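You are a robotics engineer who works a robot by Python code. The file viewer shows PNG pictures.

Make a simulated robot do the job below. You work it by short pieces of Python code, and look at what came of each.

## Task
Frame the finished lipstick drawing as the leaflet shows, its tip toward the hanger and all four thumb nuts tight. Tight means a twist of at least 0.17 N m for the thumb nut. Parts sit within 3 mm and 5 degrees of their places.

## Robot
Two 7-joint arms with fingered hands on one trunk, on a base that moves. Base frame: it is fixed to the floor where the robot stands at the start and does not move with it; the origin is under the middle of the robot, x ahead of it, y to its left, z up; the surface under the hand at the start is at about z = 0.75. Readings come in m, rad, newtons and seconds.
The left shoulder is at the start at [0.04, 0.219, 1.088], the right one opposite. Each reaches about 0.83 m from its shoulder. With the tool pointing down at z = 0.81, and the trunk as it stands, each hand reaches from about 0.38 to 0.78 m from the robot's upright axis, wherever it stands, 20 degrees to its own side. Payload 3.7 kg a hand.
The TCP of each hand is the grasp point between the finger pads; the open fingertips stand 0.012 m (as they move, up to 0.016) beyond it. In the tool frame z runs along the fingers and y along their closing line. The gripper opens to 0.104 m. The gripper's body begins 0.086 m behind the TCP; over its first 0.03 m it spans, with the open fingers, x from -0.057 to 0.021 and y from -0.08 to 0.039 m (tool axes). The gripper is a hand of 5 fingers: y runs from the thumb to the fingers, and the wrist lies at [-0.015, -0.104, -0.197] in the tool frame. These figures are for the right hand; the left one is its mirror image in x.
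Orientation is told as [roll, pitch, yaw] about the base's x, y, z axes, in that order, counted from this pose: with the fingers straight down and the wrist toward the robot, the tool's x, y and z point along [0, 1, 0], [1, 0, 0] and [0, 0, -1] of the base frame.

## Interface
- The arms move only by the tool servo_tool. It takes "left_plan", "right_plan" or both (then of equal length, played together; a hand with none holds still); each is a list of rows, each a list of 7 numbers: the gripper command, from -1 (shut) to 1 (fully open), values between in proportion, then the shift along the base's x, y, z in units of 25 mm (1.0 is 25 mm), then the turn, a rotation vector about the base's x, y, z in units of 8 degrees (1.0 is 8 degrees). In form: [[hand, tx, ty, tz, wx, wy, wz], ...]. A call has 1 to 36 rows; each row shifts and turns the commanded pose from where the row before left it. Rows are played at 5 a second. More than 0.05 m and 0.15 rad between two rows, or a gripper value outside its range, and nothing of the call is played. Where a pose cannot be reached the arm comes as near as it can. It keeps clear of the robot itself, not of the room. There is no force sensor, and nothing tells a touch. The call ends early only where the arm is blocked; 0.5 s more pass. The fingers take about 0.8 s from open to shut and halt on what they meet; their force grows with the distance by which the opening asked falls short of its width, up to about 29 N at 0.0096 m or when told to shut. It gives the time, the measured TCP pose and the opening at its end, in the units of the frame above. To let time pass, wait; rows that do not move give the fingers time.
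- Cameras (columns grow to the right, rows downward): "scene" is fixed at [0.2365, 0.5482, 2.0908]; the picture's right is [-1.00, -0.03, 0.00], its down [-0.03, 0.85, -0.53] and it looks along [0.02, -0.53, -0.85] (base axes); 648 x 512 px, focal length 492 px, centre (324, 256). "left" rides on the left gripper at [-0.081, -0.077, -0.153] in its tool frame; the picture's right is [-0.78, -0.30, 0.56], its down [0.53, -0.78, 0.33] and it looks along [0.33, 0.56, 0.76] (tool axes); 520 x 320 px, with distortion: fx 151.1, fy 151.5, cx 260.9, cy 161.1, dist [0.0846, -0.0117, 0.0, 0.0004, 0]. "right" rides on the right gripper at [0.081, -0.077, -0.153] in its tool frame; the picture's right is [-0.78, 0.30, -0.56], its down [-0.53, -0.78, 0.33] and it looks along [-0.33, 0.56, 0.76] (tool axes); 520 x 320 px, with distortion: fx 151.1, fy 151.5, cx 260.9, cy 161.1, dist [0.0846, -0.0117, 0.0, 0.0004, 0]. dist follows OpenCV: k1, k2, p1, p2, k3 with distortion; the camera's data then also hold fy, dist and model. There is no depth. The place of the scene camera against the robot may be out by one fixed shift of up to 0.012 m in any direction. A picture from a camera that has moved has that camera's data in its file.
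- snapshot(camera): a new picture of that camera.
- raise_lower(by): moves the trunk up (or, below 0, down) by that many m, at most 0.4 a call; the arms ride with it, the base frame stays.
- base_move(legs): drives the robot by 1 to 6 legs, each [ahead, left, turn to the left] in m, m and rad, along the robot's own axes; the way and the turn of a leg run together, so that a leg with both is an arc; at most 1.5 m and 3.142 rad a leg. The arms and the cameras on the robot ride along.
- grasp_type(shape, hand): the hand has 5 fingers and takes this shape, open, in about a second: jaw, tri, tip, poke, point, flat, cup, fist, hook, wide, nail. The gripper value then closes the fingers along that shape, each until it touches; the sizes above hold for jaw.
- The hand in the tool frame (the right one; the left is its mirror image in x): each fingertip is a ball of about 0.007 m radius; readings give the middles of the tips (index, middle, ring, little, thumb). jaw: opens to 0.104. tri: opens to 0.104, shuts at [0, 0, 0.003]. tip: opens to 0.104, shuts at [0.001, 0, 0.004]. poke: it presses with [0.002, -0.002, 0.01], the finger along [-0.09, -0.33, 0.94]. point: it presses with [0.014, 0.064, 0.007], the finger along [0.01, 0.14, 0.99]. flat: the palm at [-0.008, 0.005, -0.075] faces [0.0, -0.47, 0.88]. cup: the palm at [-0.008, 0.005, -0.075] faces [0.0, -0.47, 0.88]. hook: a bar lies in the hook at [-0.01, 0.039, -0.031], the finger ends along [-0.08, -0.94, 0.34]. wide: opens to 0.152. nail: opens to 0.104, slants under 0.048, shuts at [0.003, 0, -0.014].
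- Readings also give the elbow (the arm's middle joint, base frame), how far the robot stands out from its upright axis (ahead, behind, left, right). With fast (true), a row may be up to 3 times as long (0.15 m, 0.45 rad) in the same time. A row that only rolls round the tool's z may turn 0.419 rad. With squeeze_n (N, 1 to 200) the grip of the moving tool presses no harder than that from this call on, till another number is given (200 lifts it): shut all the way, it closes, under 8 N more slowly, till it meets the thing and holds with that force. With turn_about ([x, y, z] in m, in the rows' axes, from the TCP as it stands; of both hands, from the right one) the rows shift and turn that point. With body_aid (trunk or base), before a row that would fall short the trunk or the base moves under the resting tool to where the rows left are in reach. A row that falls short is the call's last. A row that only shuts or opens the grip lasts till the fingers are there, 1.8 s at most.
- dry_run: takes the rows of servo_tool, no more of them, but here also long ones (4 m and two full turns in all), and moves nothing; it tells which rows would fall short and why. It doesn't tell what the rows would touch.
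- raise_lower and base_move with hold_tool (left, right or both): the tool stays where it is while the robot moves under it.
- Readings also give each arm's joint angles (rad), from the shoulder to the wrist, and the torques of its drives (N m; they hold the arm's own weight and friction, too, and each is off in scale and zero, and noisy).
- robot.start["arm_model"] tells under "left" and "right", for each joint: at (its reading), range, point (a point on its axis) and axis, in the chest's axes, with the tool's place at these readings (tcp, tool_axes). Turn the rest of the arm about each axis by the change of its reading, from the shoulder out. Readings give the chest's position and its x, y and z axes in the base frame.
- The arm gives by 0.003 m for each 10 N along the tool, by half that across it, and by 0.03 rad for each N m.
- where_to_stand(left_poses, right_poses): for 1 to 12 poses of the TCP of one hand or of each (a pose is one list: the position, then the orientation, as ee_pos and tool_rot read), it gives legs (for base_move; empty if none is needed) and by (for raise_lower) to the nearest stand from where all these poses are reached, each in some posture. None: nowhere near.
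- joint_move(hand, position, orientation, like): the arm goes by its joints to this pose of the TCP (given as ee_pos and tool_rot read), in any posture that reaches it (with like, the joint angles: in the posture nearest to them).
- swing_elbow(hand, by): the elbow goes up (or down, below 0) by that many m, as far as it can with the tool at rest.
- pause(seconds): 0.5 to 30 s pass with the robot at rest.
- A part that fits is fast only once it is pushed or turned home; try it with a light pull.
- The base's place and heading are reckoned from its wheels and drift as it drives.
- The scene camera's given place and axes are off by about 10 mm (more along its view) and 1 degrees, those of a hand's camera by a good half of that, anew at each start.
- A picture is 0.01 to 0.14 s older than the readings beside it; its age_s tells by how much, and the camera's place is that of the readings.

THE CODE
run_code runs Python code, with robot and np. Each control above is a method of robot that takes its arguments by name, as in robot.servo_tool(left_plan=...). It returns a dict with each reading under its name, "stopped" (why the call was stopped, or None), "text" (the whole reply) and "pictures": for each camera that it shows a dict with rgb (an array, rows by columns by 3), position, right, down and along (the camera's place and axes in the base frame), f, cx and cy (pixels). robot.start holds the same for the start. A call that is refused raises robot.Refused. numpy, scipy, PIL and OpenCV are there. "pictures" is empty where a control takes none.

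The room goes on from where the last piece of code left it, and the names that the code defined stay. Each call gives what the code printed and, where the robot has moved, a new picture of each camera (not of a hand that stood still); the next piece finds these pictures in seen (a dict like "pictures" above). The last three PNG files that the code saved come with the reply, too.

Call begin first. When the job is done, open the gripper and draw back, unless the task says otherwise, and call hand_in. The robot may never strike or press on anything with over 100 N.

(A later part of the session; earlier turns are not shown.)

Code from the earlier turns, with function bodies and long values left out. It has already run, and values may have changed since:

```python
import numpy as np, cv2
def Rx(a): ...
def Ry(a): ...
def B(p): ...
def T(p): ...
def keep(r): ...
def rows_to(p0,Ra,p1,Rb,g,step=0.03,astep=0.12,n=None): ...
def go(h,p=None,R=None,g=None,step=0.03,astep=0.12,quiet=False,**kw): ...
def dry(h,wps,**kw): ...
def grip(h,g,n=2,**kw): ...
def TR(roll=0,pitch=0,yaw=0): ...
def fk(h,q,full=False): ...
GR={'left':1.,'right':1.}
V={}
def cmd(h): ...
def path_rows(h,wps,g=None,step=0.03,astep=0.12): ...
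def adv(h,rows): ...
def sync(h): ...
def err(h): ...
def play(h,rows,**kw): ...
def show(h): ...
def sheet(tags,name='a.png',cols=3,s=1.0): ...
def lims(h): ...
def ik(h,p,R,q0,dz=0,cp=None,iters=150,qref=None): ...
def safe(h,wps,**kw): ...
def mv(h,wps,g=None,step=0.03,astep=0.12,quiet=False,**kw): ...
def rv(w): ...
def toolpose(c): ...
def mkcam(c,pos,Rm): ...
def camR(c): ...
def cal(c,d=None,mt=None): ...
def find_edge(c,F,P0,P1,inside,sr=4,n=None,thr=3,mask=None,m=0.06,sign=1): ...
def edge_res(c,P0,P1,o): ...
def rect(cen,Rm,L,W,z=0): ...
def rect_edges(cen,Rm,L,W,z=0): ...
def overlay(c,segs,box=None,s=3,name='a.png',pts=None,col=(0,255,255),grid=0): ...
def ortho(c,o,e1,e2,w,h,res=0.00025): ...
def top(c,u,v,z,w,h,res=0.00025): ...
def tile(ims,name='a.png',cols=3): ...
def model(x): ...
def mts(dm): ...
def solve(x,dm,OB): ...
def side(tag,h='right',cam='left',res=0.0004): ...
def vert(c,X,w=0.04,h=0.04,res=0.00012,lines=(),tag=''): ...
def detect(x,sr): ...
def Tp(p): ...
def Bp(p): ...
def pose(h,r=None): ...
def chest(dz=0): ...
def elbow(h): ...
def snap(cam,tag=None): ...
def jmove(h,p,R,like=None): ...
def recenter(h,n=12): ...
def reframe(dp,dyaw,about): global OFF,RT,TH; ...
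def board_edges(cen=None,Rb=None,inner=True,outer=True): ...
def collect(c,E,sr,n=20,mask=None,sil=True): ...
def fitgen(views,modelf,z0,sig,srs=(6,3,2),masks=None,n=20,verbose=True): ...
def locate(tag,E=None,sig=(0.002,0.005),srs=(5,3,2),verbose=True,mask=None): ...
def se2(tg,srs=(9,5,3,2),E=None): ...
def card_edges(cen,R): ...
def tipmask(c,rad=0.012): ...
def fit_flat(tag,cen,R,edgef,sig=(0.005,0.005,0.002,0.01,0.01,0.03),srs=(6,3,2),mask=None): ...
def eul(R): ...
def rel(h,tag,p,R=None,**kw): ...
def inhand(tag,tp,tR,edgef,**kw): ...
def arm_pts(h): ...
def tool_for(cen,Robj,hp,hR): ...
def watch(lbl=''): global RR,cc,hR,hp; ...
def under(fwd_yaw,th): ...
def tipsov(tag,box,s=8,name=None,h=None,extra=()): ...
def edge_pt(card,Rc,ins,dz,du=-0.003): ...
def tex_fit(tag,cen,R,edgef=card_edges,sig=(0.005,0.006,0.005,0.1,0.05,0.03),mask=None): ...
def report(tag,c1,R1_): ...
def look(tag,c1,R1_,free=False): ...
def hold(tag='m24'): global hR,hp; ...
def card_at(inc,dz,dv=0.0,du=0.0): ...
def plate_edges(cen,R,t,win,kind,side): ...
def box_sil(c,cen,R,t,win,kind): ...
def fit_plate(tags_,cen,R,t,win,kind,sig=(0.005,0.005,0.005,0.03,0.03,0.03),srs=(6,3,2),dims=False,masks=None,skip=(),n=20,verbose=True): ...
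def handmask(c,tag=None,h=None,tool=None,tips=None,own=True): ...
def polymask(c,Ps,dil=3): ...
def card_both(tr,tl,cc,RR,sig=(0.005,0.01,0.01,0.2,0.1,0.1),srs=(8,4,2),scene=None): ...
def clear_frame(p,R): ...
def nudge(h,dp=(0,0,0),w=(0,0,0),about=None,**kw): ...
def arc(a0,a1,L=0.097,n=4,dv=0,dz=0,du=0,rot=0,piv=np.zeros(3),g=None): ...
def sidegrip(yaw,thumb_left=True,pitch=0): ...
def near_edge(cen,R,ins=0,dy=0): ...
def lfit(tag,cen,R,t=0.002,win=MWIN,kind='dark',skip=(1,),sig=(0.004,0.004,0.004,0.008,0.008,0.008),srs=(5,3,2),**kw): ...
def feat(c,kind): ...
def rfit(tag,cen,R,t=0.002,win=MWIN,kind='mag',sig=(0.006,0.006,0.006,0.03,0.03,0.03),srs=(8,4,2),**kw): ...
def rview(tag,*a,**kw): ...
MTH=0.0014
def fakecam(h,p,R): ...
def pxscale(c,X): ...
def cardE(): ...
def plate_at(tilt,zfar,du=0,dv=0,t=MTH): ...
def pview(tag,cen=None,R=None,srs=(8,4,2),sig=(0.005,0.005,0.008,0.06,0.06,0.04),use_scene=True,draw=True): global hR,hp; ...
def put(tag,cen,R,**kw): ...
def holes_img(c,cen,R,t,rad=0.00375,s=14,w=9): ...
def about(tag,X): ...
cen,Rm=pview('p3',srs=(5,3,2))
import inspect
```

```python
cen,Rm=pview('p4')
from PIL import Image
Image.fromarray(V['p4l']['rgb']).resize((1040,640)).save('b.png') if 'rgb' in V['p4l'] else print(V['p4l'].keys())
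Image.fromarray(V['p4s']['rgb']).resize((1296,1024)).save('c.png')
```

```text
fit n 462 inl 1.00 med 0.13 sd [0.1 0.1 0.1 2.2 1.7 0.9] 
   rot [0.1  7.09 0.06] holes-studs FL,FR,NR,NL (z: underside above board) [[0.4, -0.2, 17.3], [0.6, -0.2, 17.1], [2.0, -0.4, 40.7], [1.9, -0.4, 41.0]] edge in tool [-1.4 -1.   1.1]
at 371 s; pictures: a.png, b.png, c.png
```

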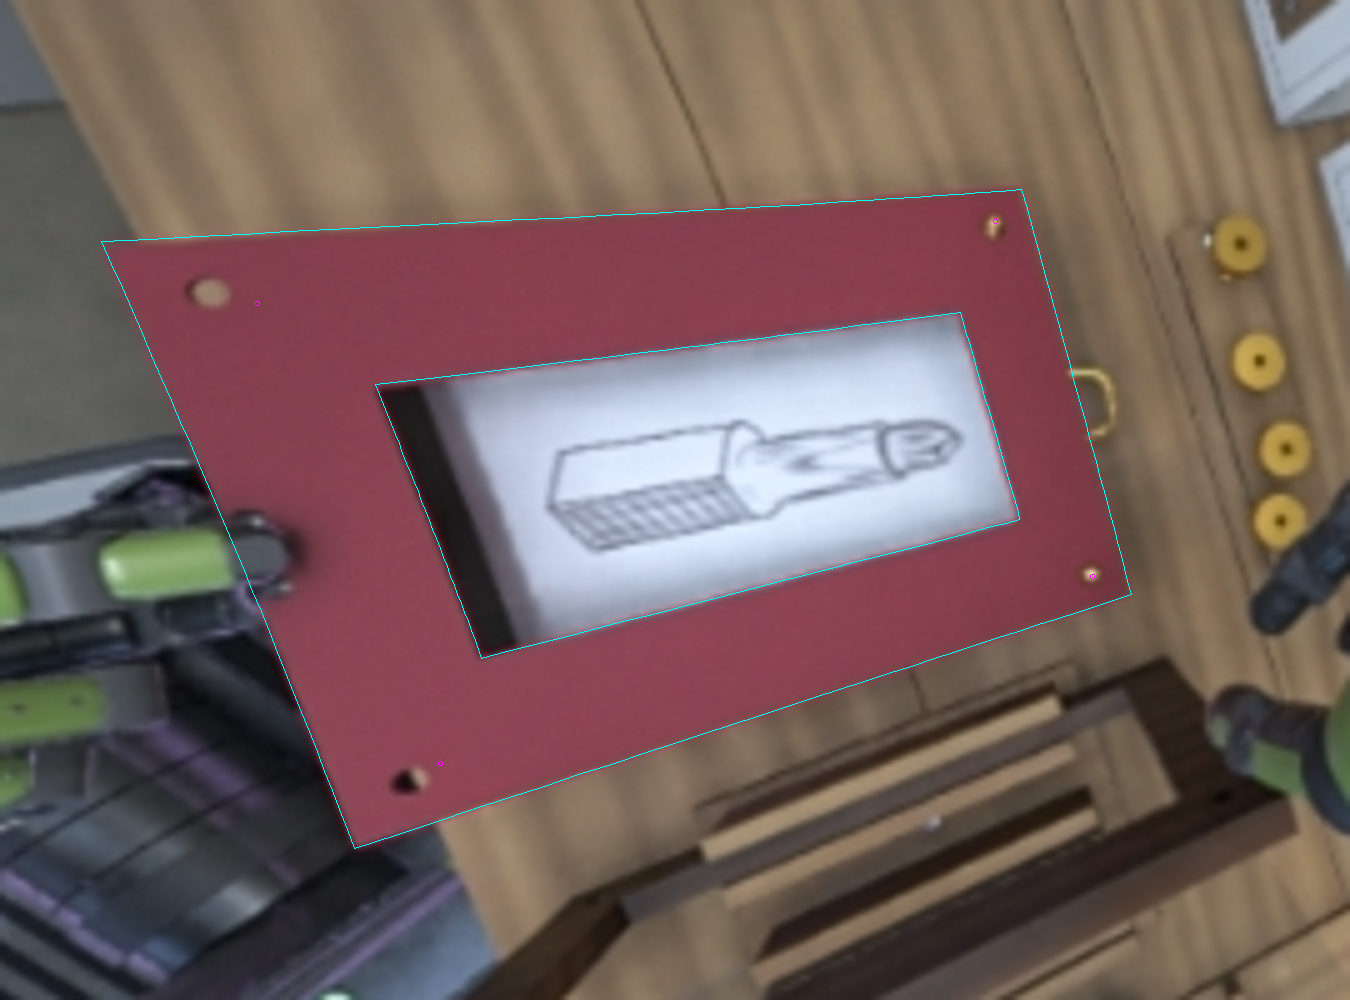

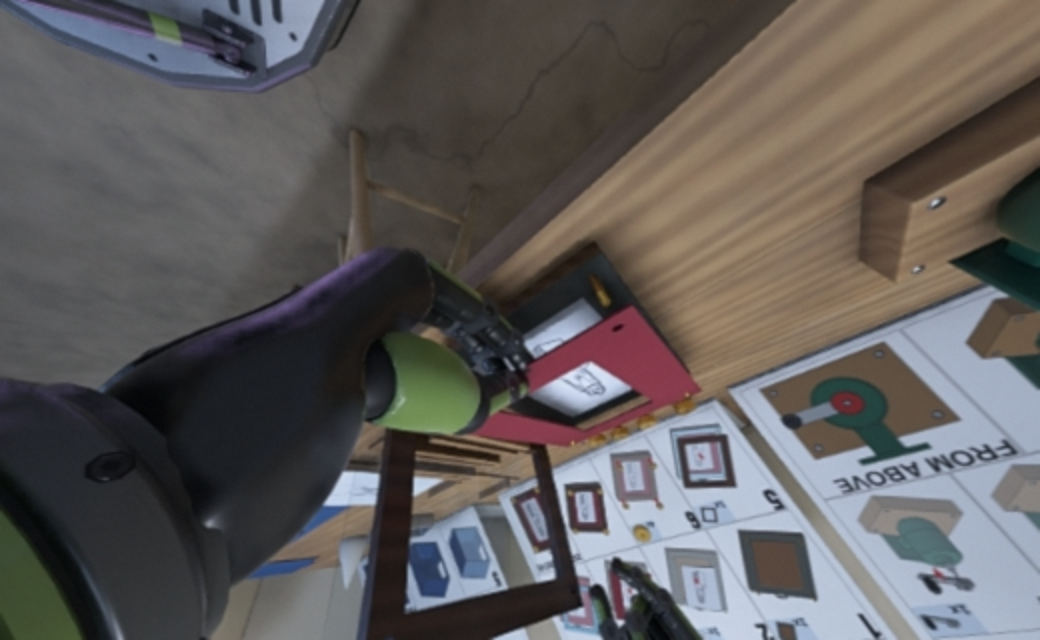

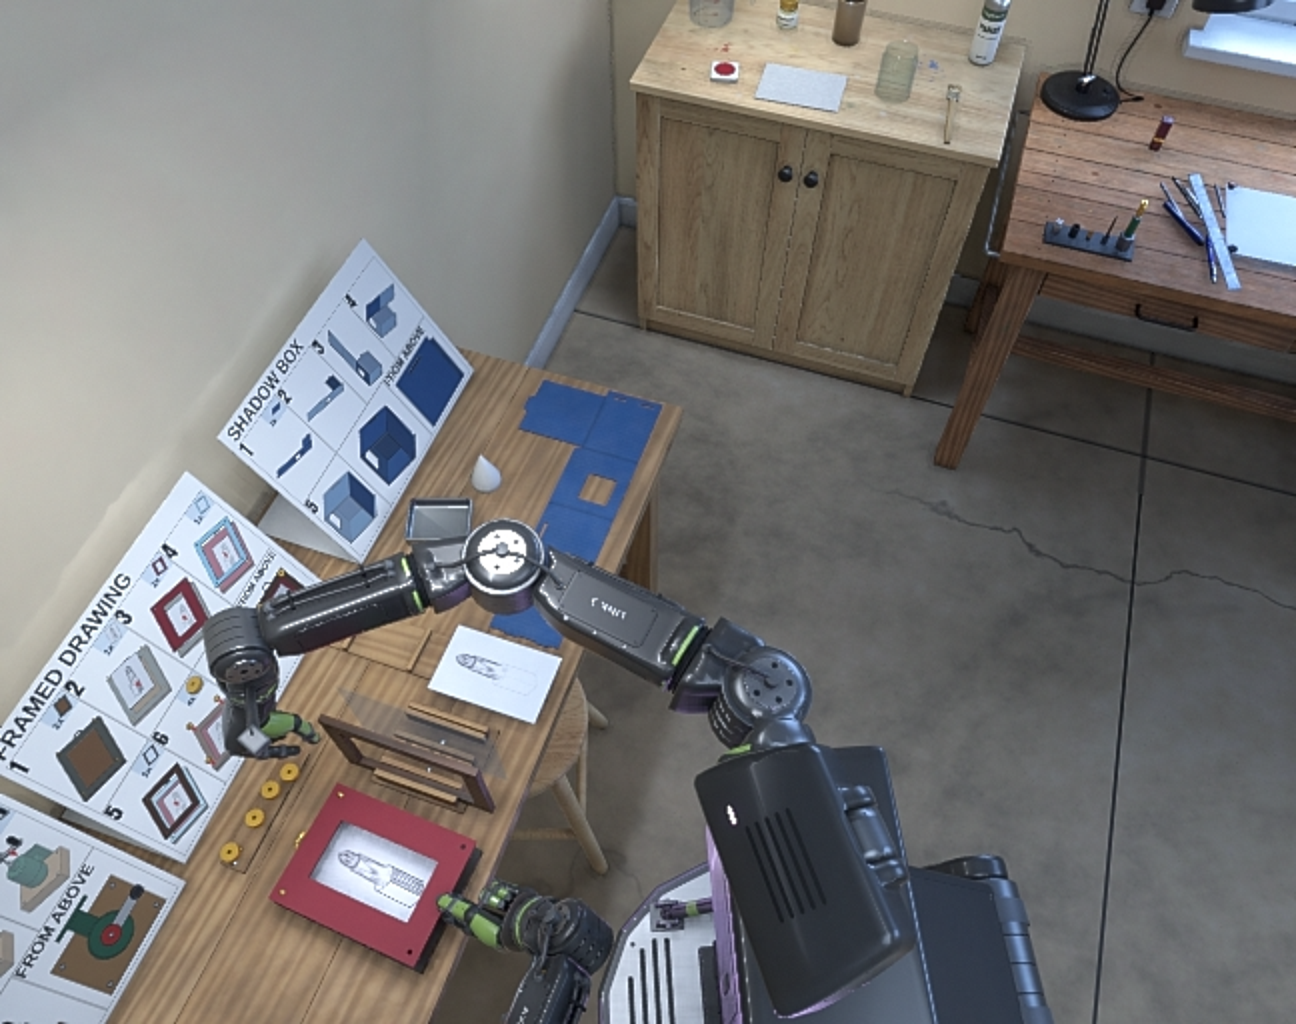

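```python
c1,R1=plate_at(7.1,0.008,du=-0.0003)
r=put('p4',c1,R1,step=0.003)
cen,Rm=pview('p5')
print(cal('p5l')['tool'][0], elbow('left') if True else '')
Image.fromarray(V['p5l']['rgb'][80:240,180:380]).resize((1000,800),Image.BICUBIC).save('b.png')
```

```text
left p [0.3349 0.4656 0.7965] rpy [   8.9   81.9 -171.2] err [ 1.5  0.6 -3.6  0.2 -0.   0.1] open 0.0001 q [ 1.32  0.16 -1.93  2.04  0.35 -1.35 -1.44] t 371.9
  fit n 460 inl 1.00 med 0.14 sd [0.1 0.1 0.1 2.3 1.8 0.9] 
   rot [0.17 5.6  0.01] holes-studs FL,FR,NR,NL (z: underside above board) [[-0.2, 0.8, 12.8], [-0.3, 0.8, 12.4], [0.6, 0.8, 31.1], [0.7, 0.8, 31.5]] edge in tool [-1.1 -1.2  0.7]
[0.3341 0.4653 0.7983] [0.1159 0.7338 1.0046]
at 372 s; pictures: scene, left, a.png, b.png
```

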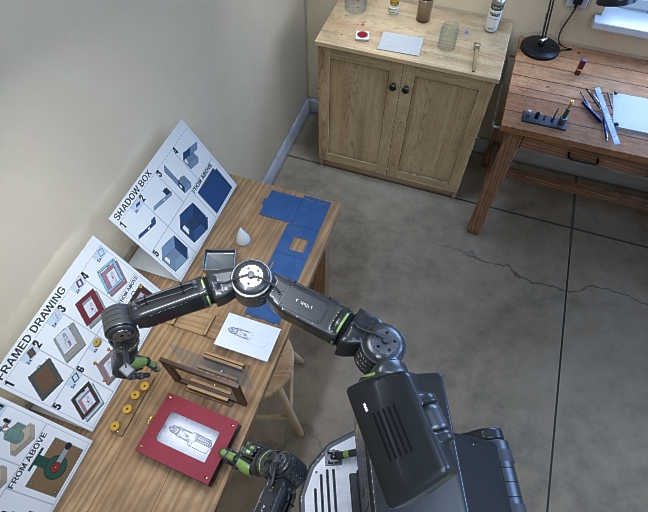

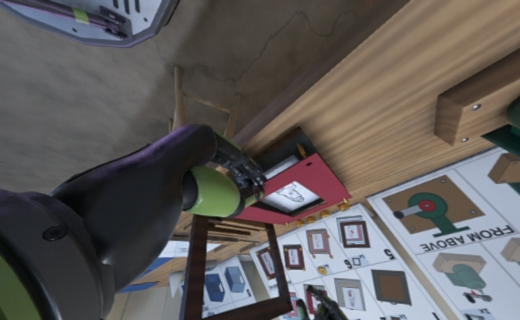

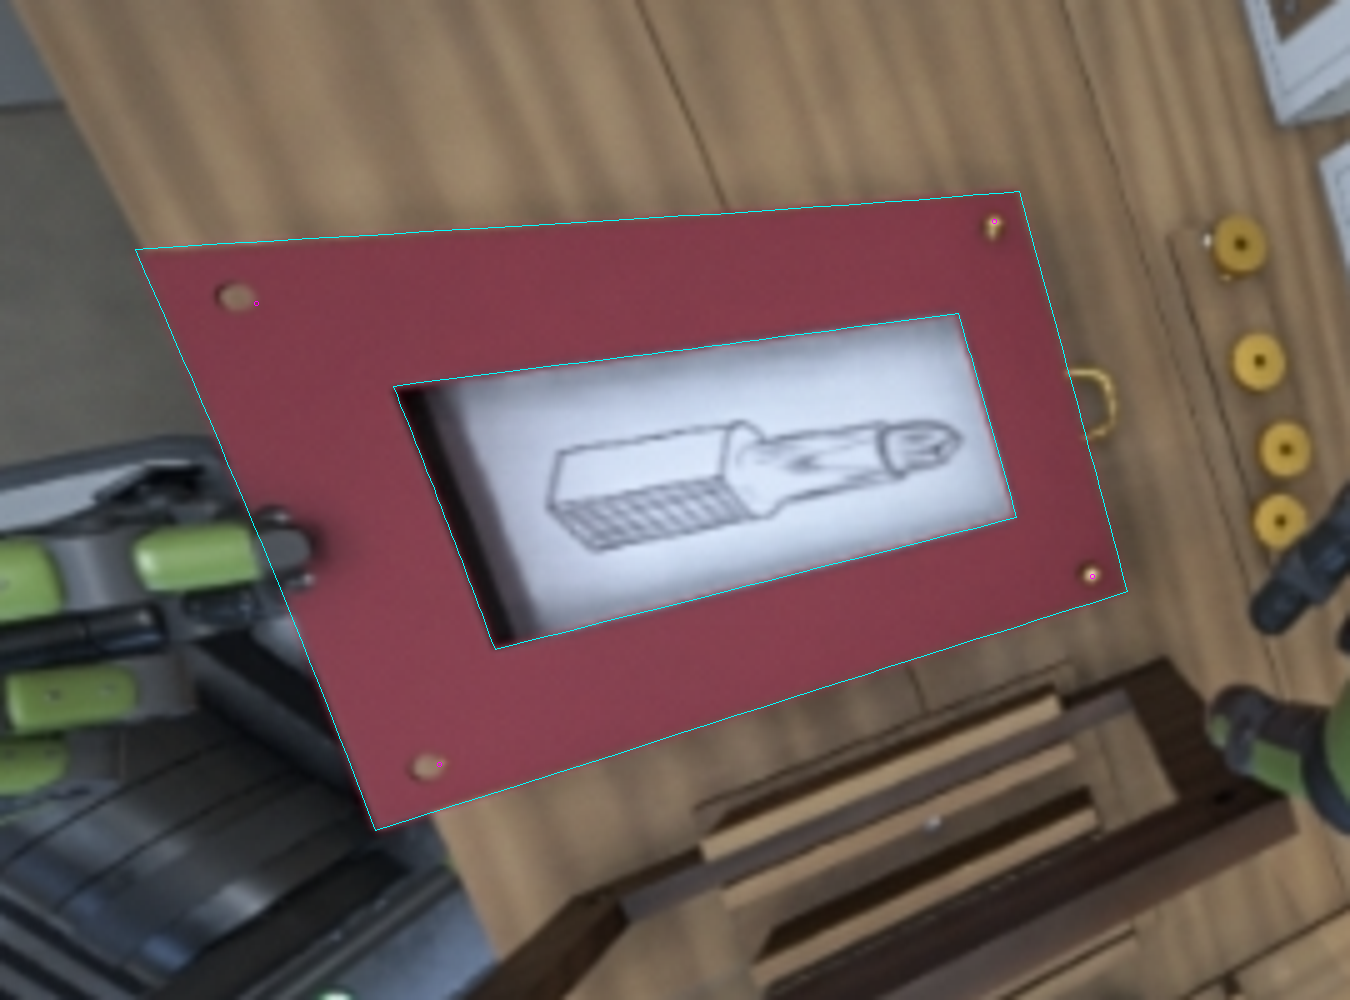

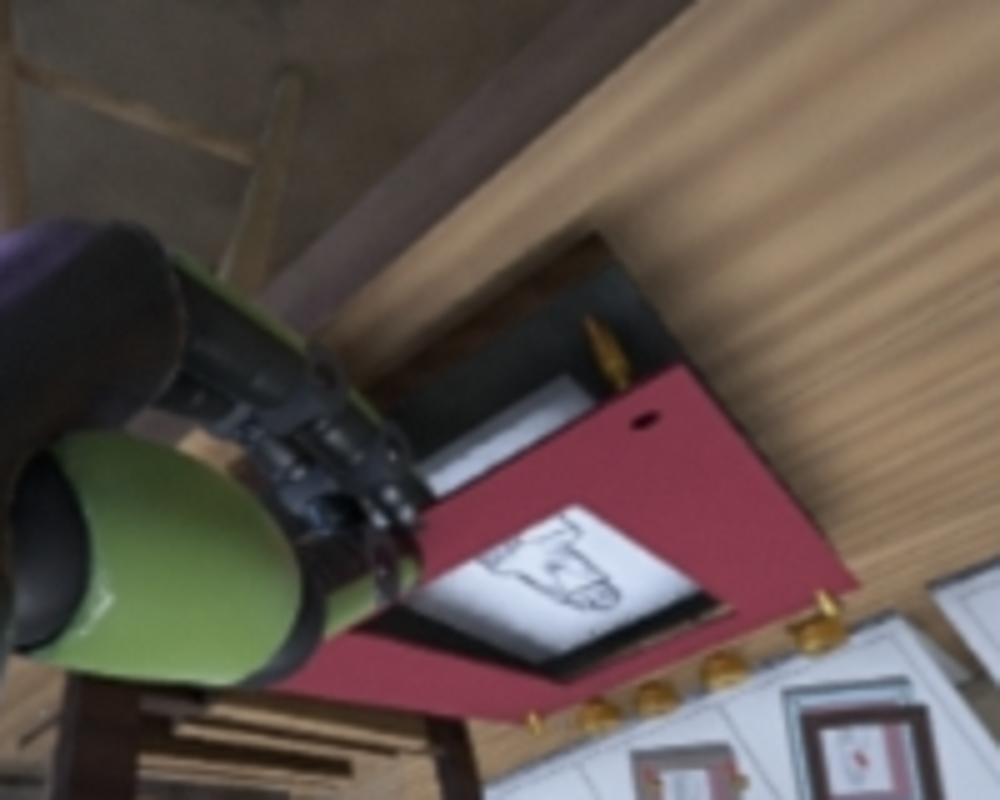

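```python
p,R=cmd('left')
r=nudge('left',dp=(0,-0.0007,-0.002),w=(0,6,0),about=R@[0,0,0.005])
cen,Rm=pview('p6')
print(cal('p6l')['tool'][0], elbow('left'))
Image.fromarray(V['p6l']['rgb'][80:240,180:380]).resize((1000,800),Image.BICUBIC).save('b.png')
```

```text
fit n 460 inl 1.00 med 0.15 sd [0.1 0.1 0.1 2.3 1.8 0.9] 
   rot [1.05 5.57 0.19] holes-studs FL,FR,NR,NL (z: underside above board) [[-0.8, 0.4, 12.5], [-0.6, 0.4, 10.1], [0.3, -0.2, 28.6], [0.1, -0.3, 31.1]] edge in tool [-0.6  0.   0.3]
[0.3343 0.4647 0.798 ] [0.1165 0.7364 1.0135]
at 373 s; pictures: scene, left, a.png, b.png
```

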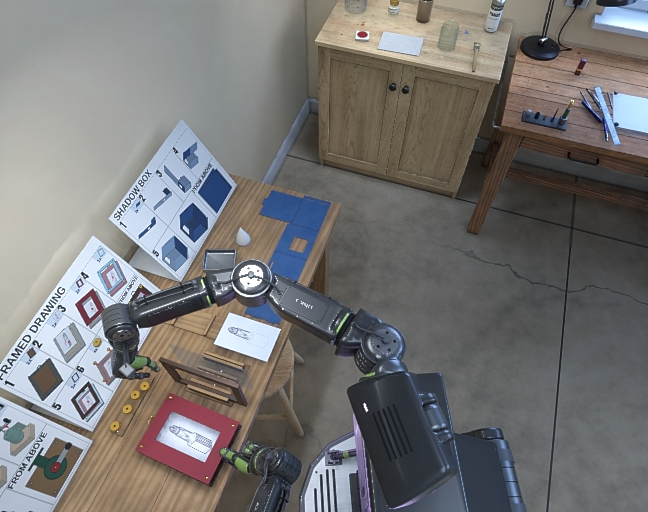

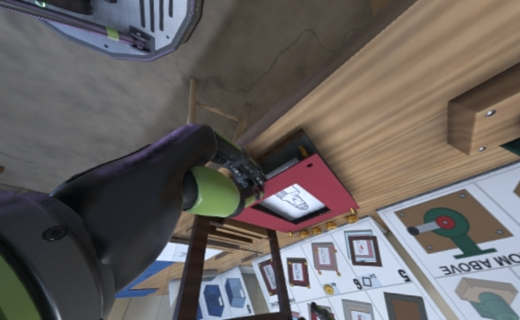

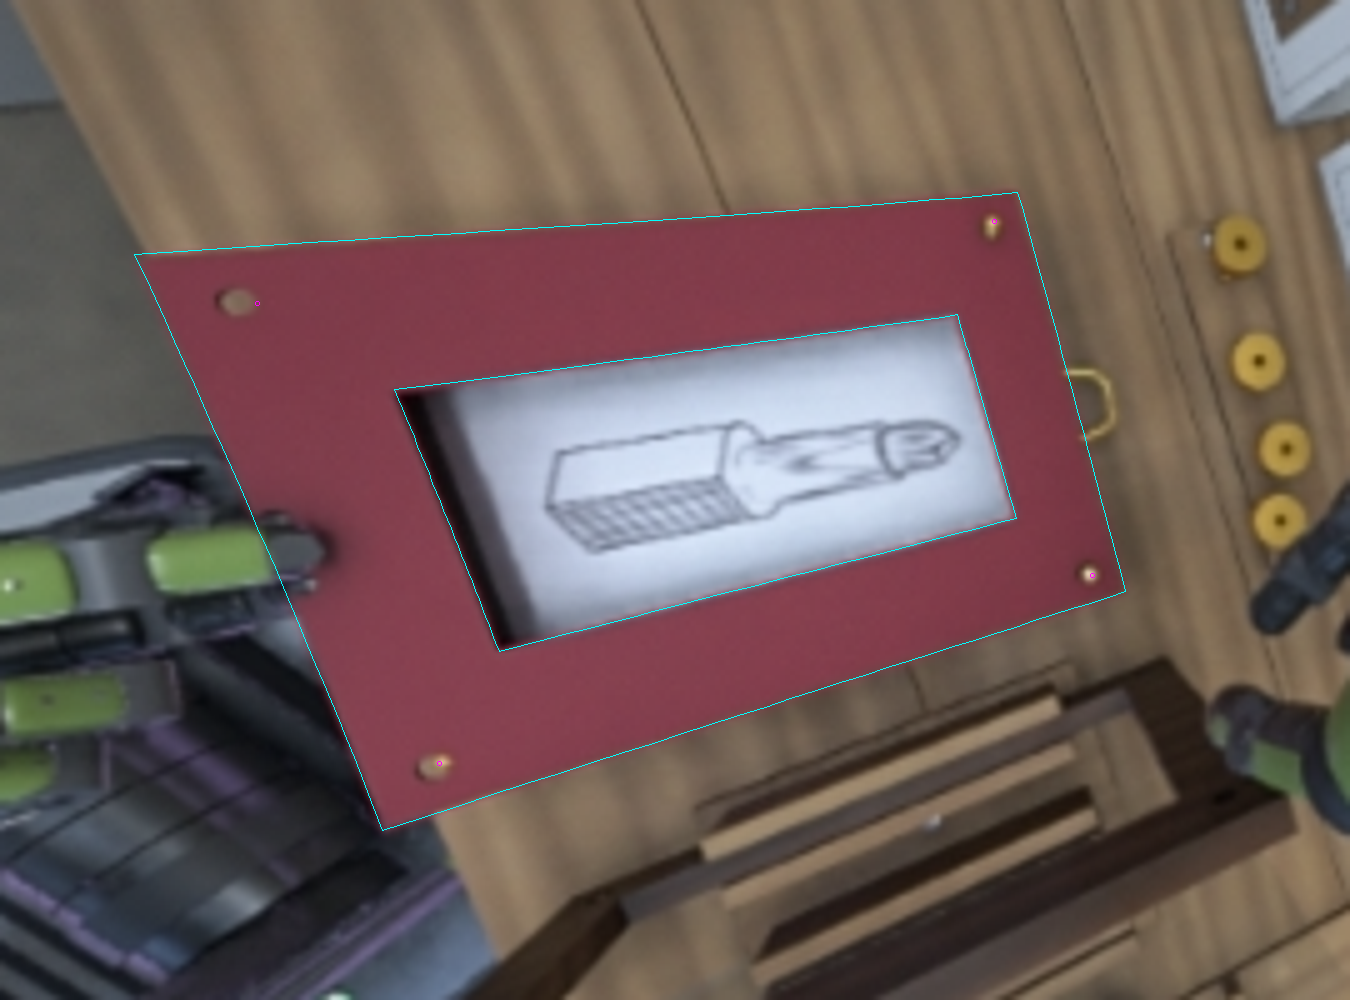

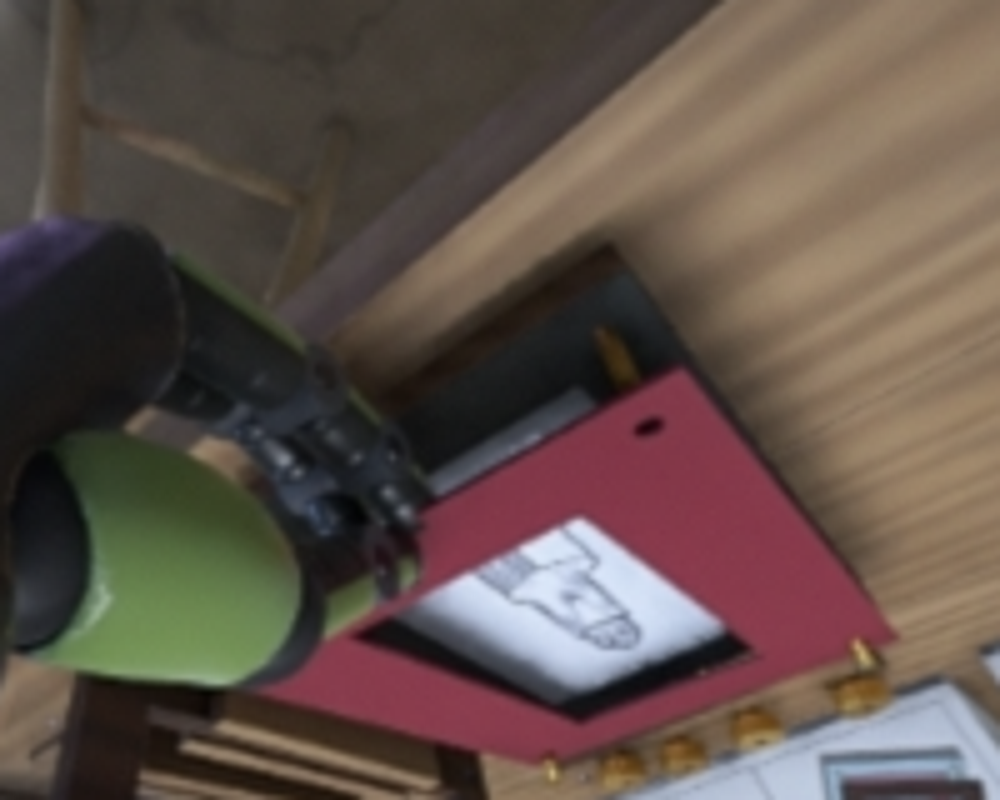

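```python
p,R=cmd('left')
r=nudge('left',dp=(0.0006,0.0,-0.006),w=(0,4,0),about=R@[0,0,0.003])
cen,Rm=pview('p7')
print(cal('p7l')['tool'][0], elbow('left'))
Image.fromarray(V['p7l']['rgb'][80:240,180:380]).resize((1000,800),Image.BICUBIC).save('b.png')
```

```text
fit n 460 inl 0.99 med 0.14 sd [0.1 0.1 0.1 2.4 1.9 0.9] 
   rot [0.41 6.79 0.14] holes-studs FL,FR,NR,NL (z: underside above board) [[-0.8, -0.6, 1.8], [-0.6, -0.6, 0.9], [0.7, -1.0, 23.5], [0.5, -1.0, 24.5]] edge in tool [-0.4 -0.2  0.6]
[0.3344 0.4642 0.7923] [0.1179 0.7309 1.0181]
at 374 s; pictures: scene, left, a.png, b.png
```

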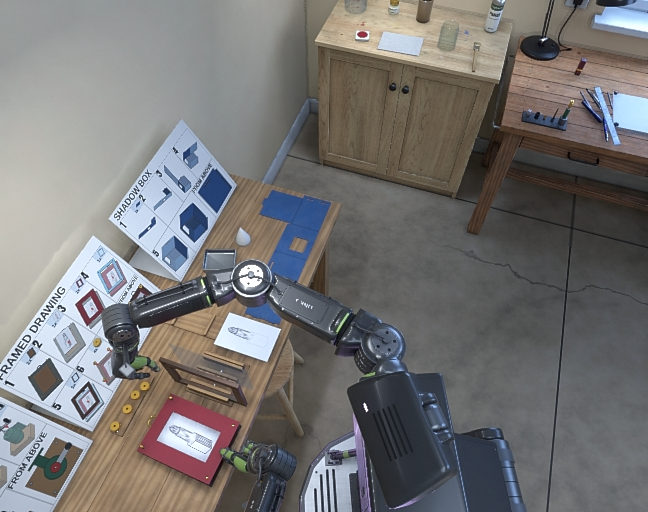

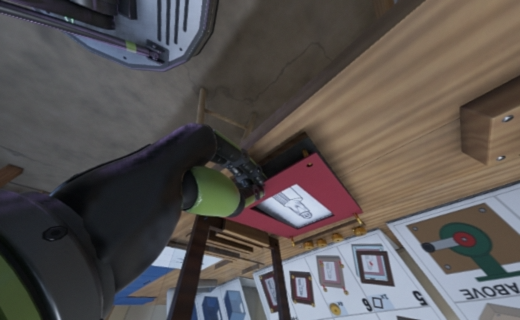

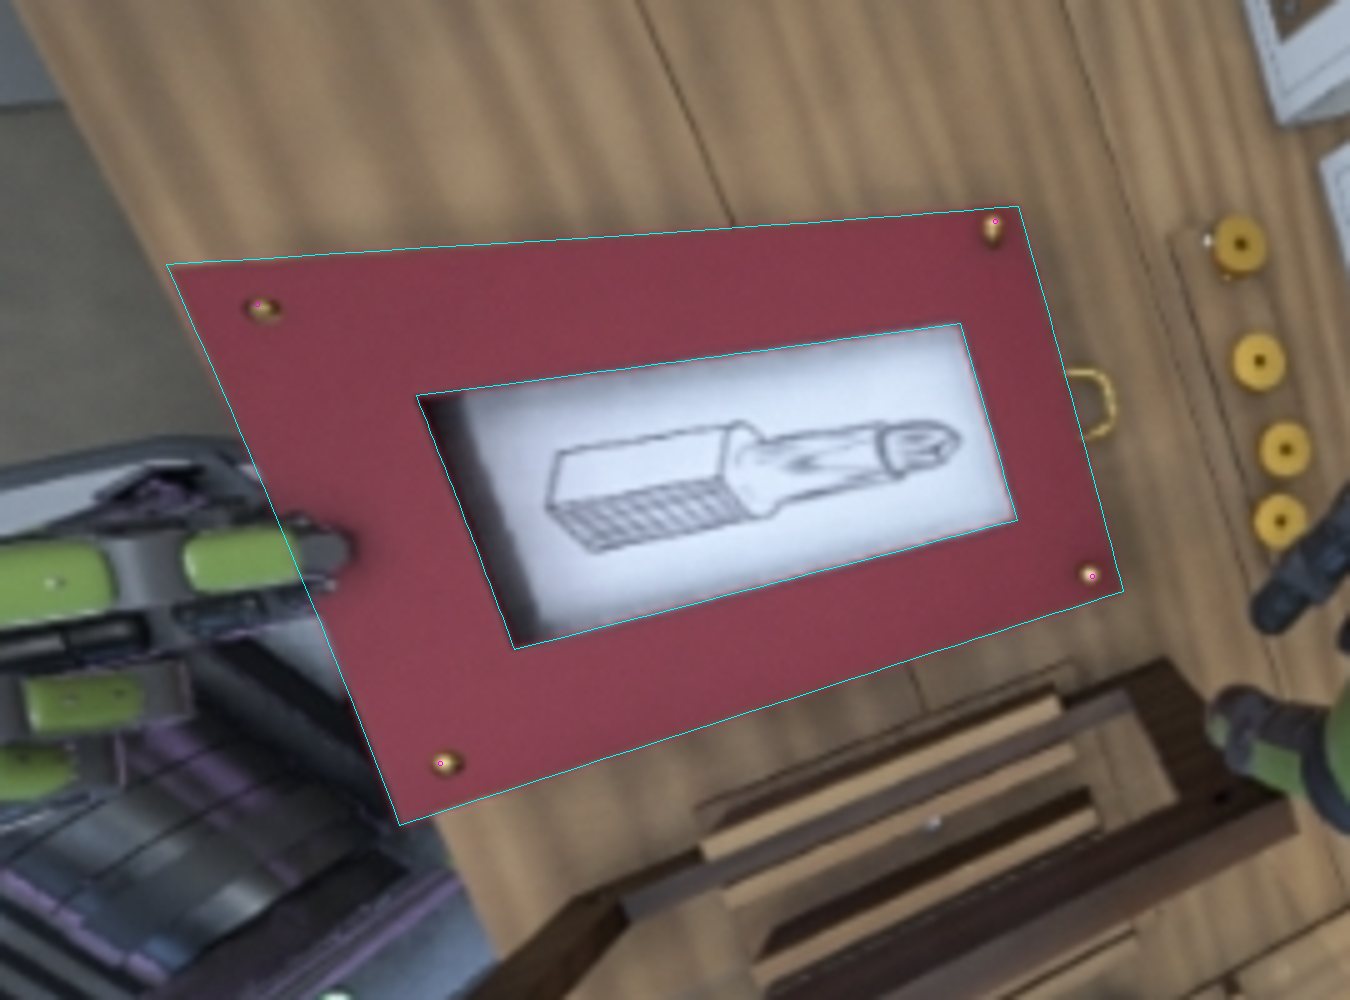

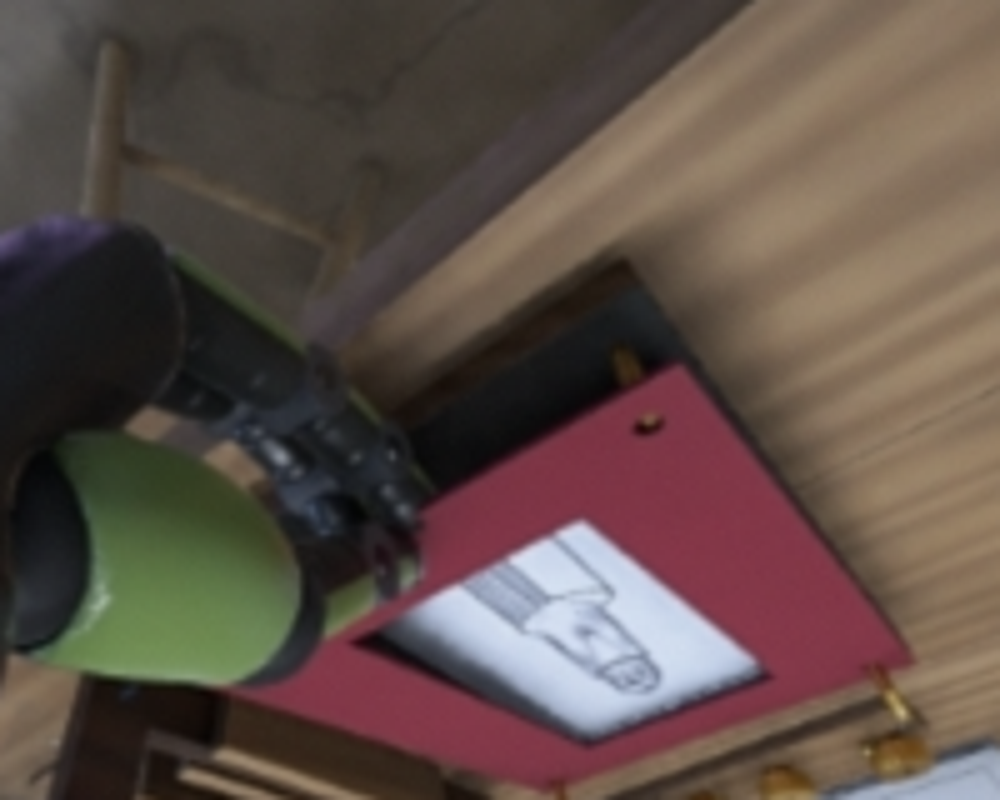

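```python
p,R=cmd('left')
r=nudge('left',dp=(-0.0002,0.0007,-0.005),w=(0,5,0),about=R@[0,0,0.003])
cen,Rm=pview('p8')
print(cal('p8l')['tool'][0], elbow('left'), cmd('left')[1][:,2])
Image.fromarray(V['p8l']['rgb'][80:240,180:380]).resize((1000,800),Image.BICUBIC).save('b.png')
```

```text
fit n 459 inl 0.99 med 0.15 sd [0.1 0.1 0.1 2.5 2.  1. ] 
   rot [-0.21  5.31 -0.19] holes-studs FL,FR,NR,NL (z: underside above board) [[-0.0, -0.5, 0.1], [-0.4, -0.5, 0.5], [0.4, 0.1, 18.3], [0.8, 0.1, 17.8]] edge in tool [-0.8  0.9  0.9]
[0.3346 0.4651 0.7872] [0.1226 0.7304 1.0203] [ 0.9205 -0.005  -0.3908]
at 375 s; pictures: scene, left, a.png, b.png
```

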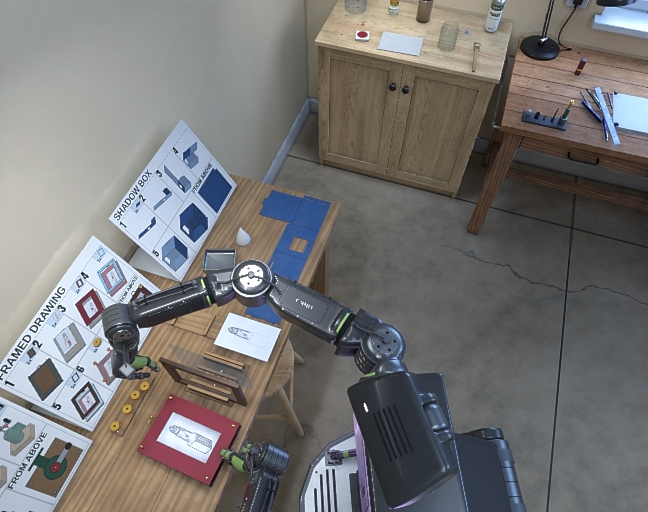

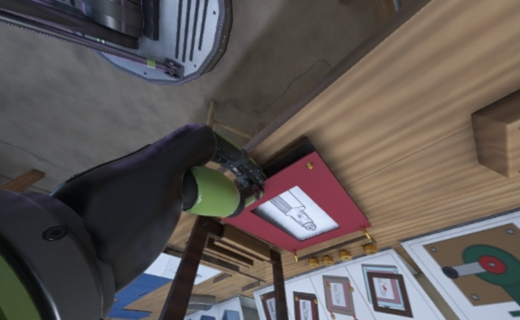

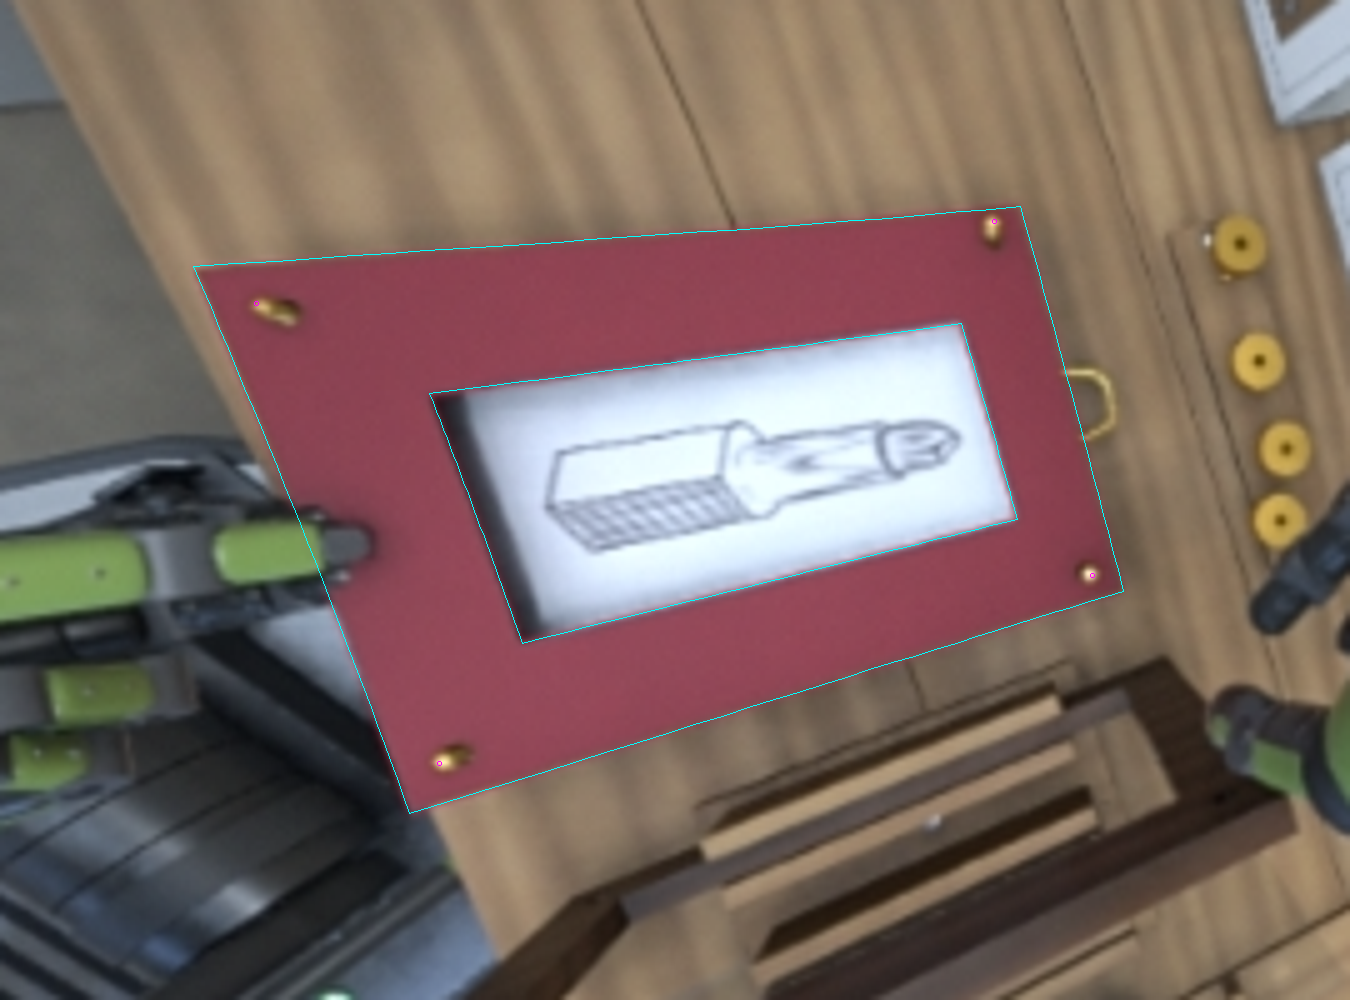

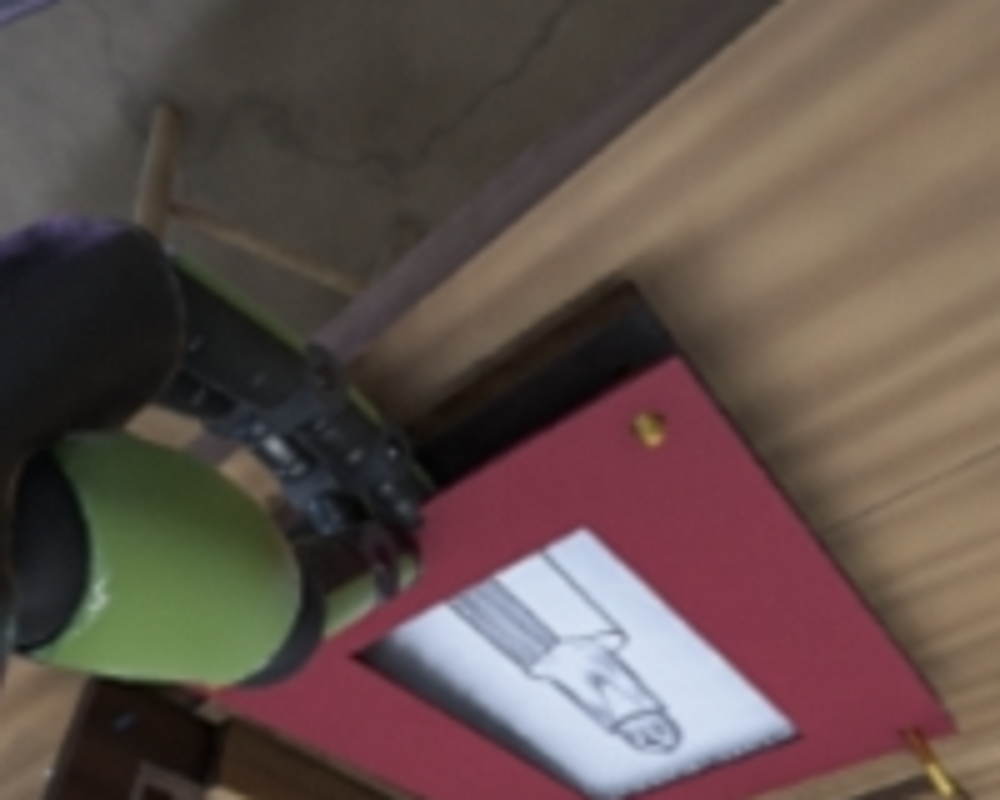

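```python
def open_keep(h,g0,g1,shift,n=6):
    p,R=cmd(h)
    for i in range(1,n+1):
        g=g0+(g1-g0)*i/n
        mv(h,[(p-R[:,1]*shift*i/n,R)],g=g,step=0.01,quiet=True)
open_keep('left',-1,-0.7,0.009,n=5)
cen,Rm=pview('p9')
print(cal('p9l')['tool'][0], cmd('left')[0], GR)
Image.fromarray(V['p9l']['rgb'][80:240,180:380]).resize((1000,800),Image.BICUBIC).save('b.png')
```

```text
fit n 459 inl 1.00 med 0.14 sd [0.1 0.1 0.1 2.5 1.9 0.9] 
   rot [-0.24  6.06 -0.07] holes-studs FL,FR,NR,NL (z: underside above board) [[-0.0, 0.9, 0.2], [-0.1, 0.9, 0.7], [1.0, 1.1, 20.9], [1.1, 1.1, 20.4]] edge in tool [-1.4  6.8  0.3]
[0.3378 0.4656 0.7952] [0.3375 0.4652 0.7963] {'left': -0.7, 'right': -0.7}
at 378 s; pictures: scene, left, a.png, b.png
```

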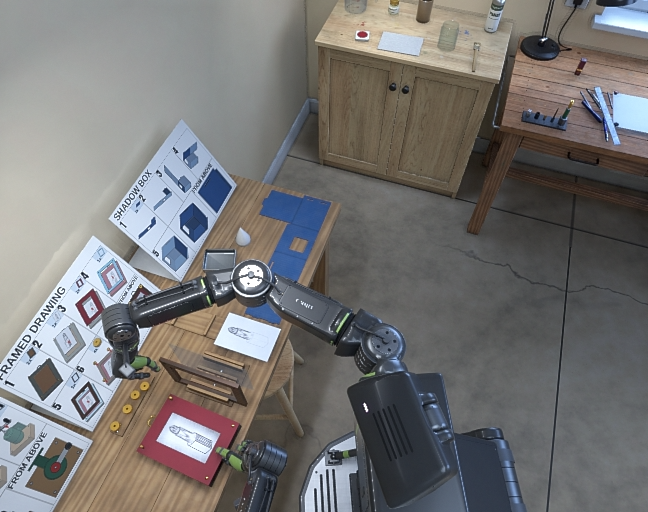

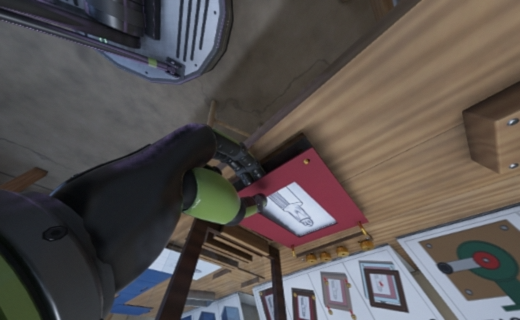

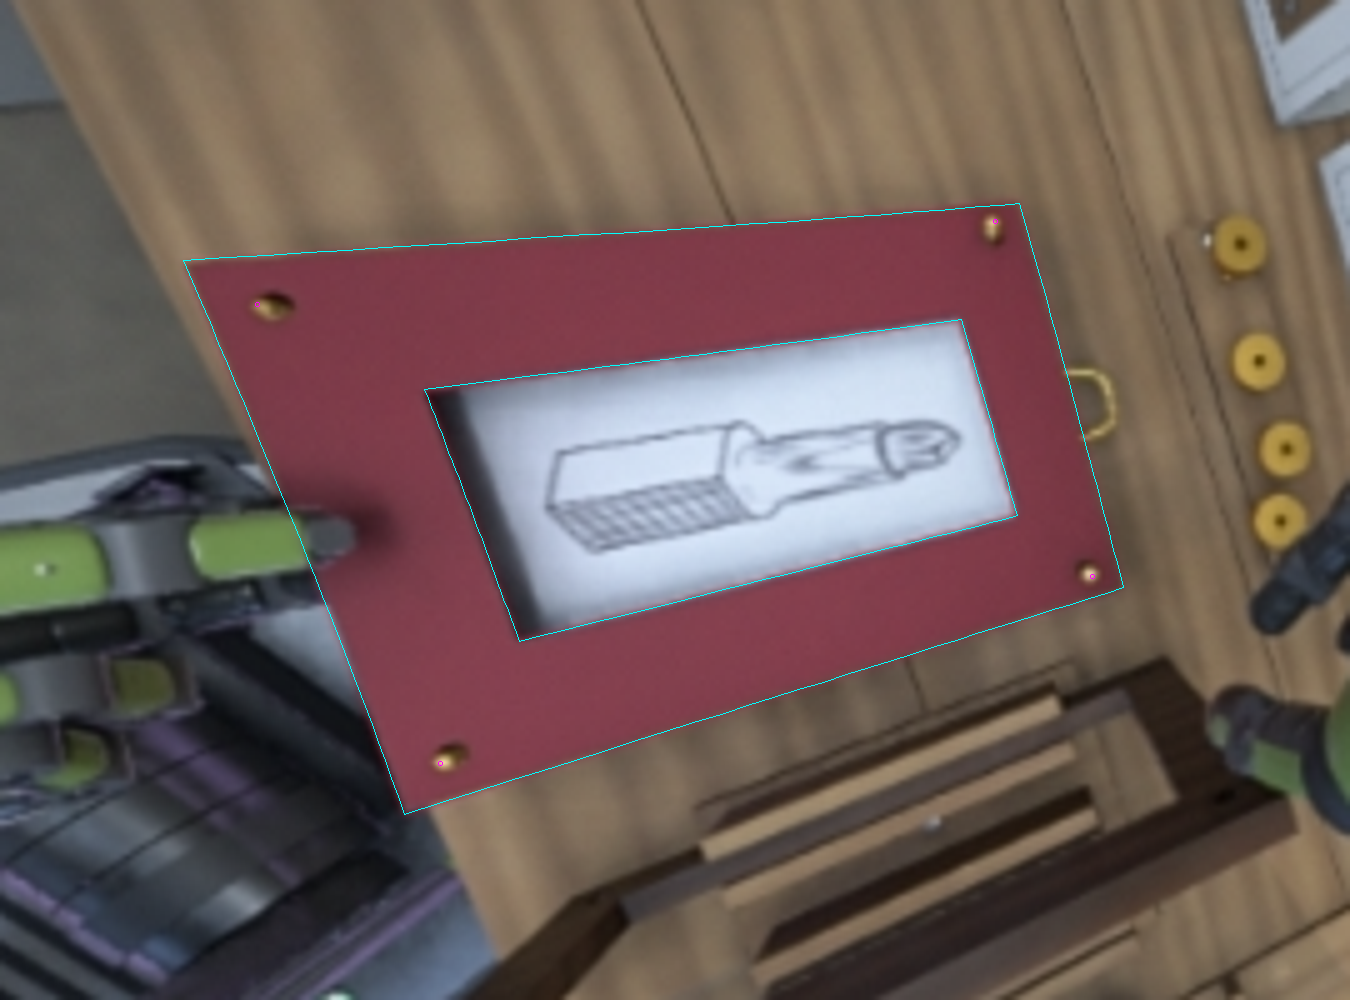

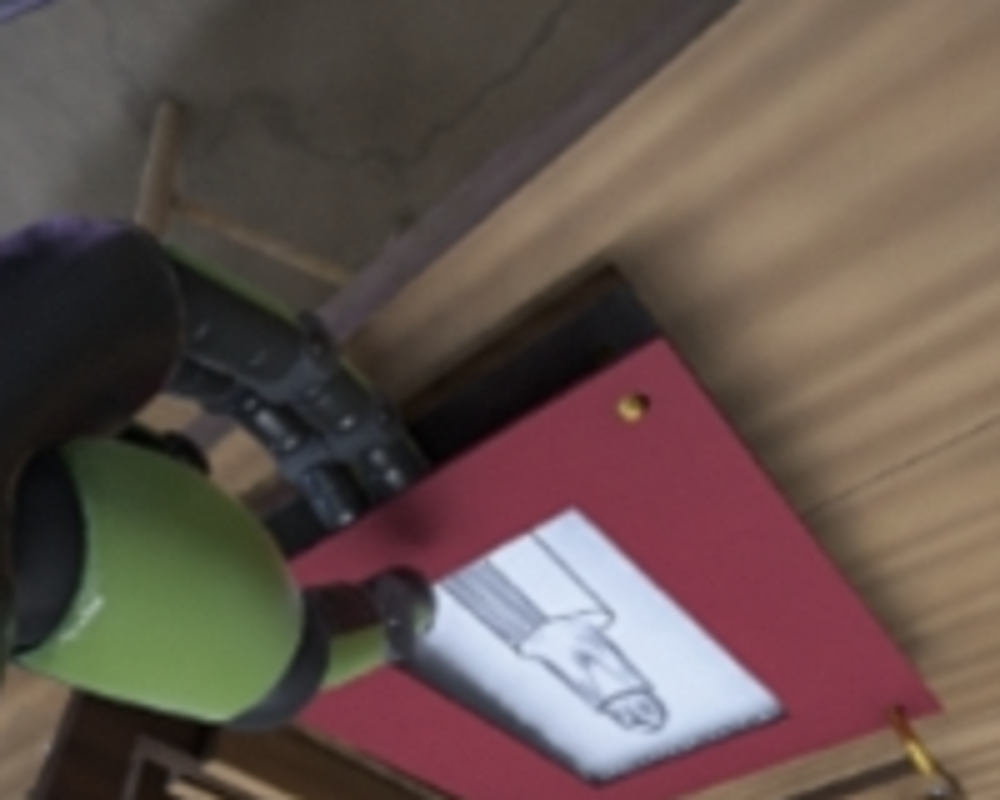

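```python
p,R=cmd('left')
r=nudge('left',dp=(-0.001,-0.0005,-0.004),w=(0,6,0),about=R@[0,0.0148,0.004])
p,R=cmd('left')
r=nudge('left',dp=(-0.001,0,-0.003),w=(0,14,0),about=R@[0,0.0148,0.004],astep=0.05)
cen,Rm=pview('p10')
lt=cal('p10l')['tool']; print(lt[0], lt[0]+lt[1]@[0,0.0148,0.004], elbow('left'))
Image.fromarray(V['p10l']['rgb'][80:240,180:380]).resize((1000,800),Image.BICUBIC).save('b.png')
```

```text
fit n 415 inl 1.00 med 0.13 sd [0.1 0.1 0.1 2.6 2.4 1.2] 
   rot [-0.16  4.39  0.2 ] holes-studs FL,FR,NR,NL (z: underside above board) [[-0.2, 0.2, 0.8], [0.3, 0.2, 1.2], [0.8, -0.4, 15.9], [0.3, -0.4, 15.5]] edge in tool [-0.5  6.7 -2.3]
[0.3412 0.4648 0.7868] [0.334  0.4644 0.7733] [0.1383 0.7147 1.0462]
at 380 s; pictures: scene, left, a.png, b.png
```

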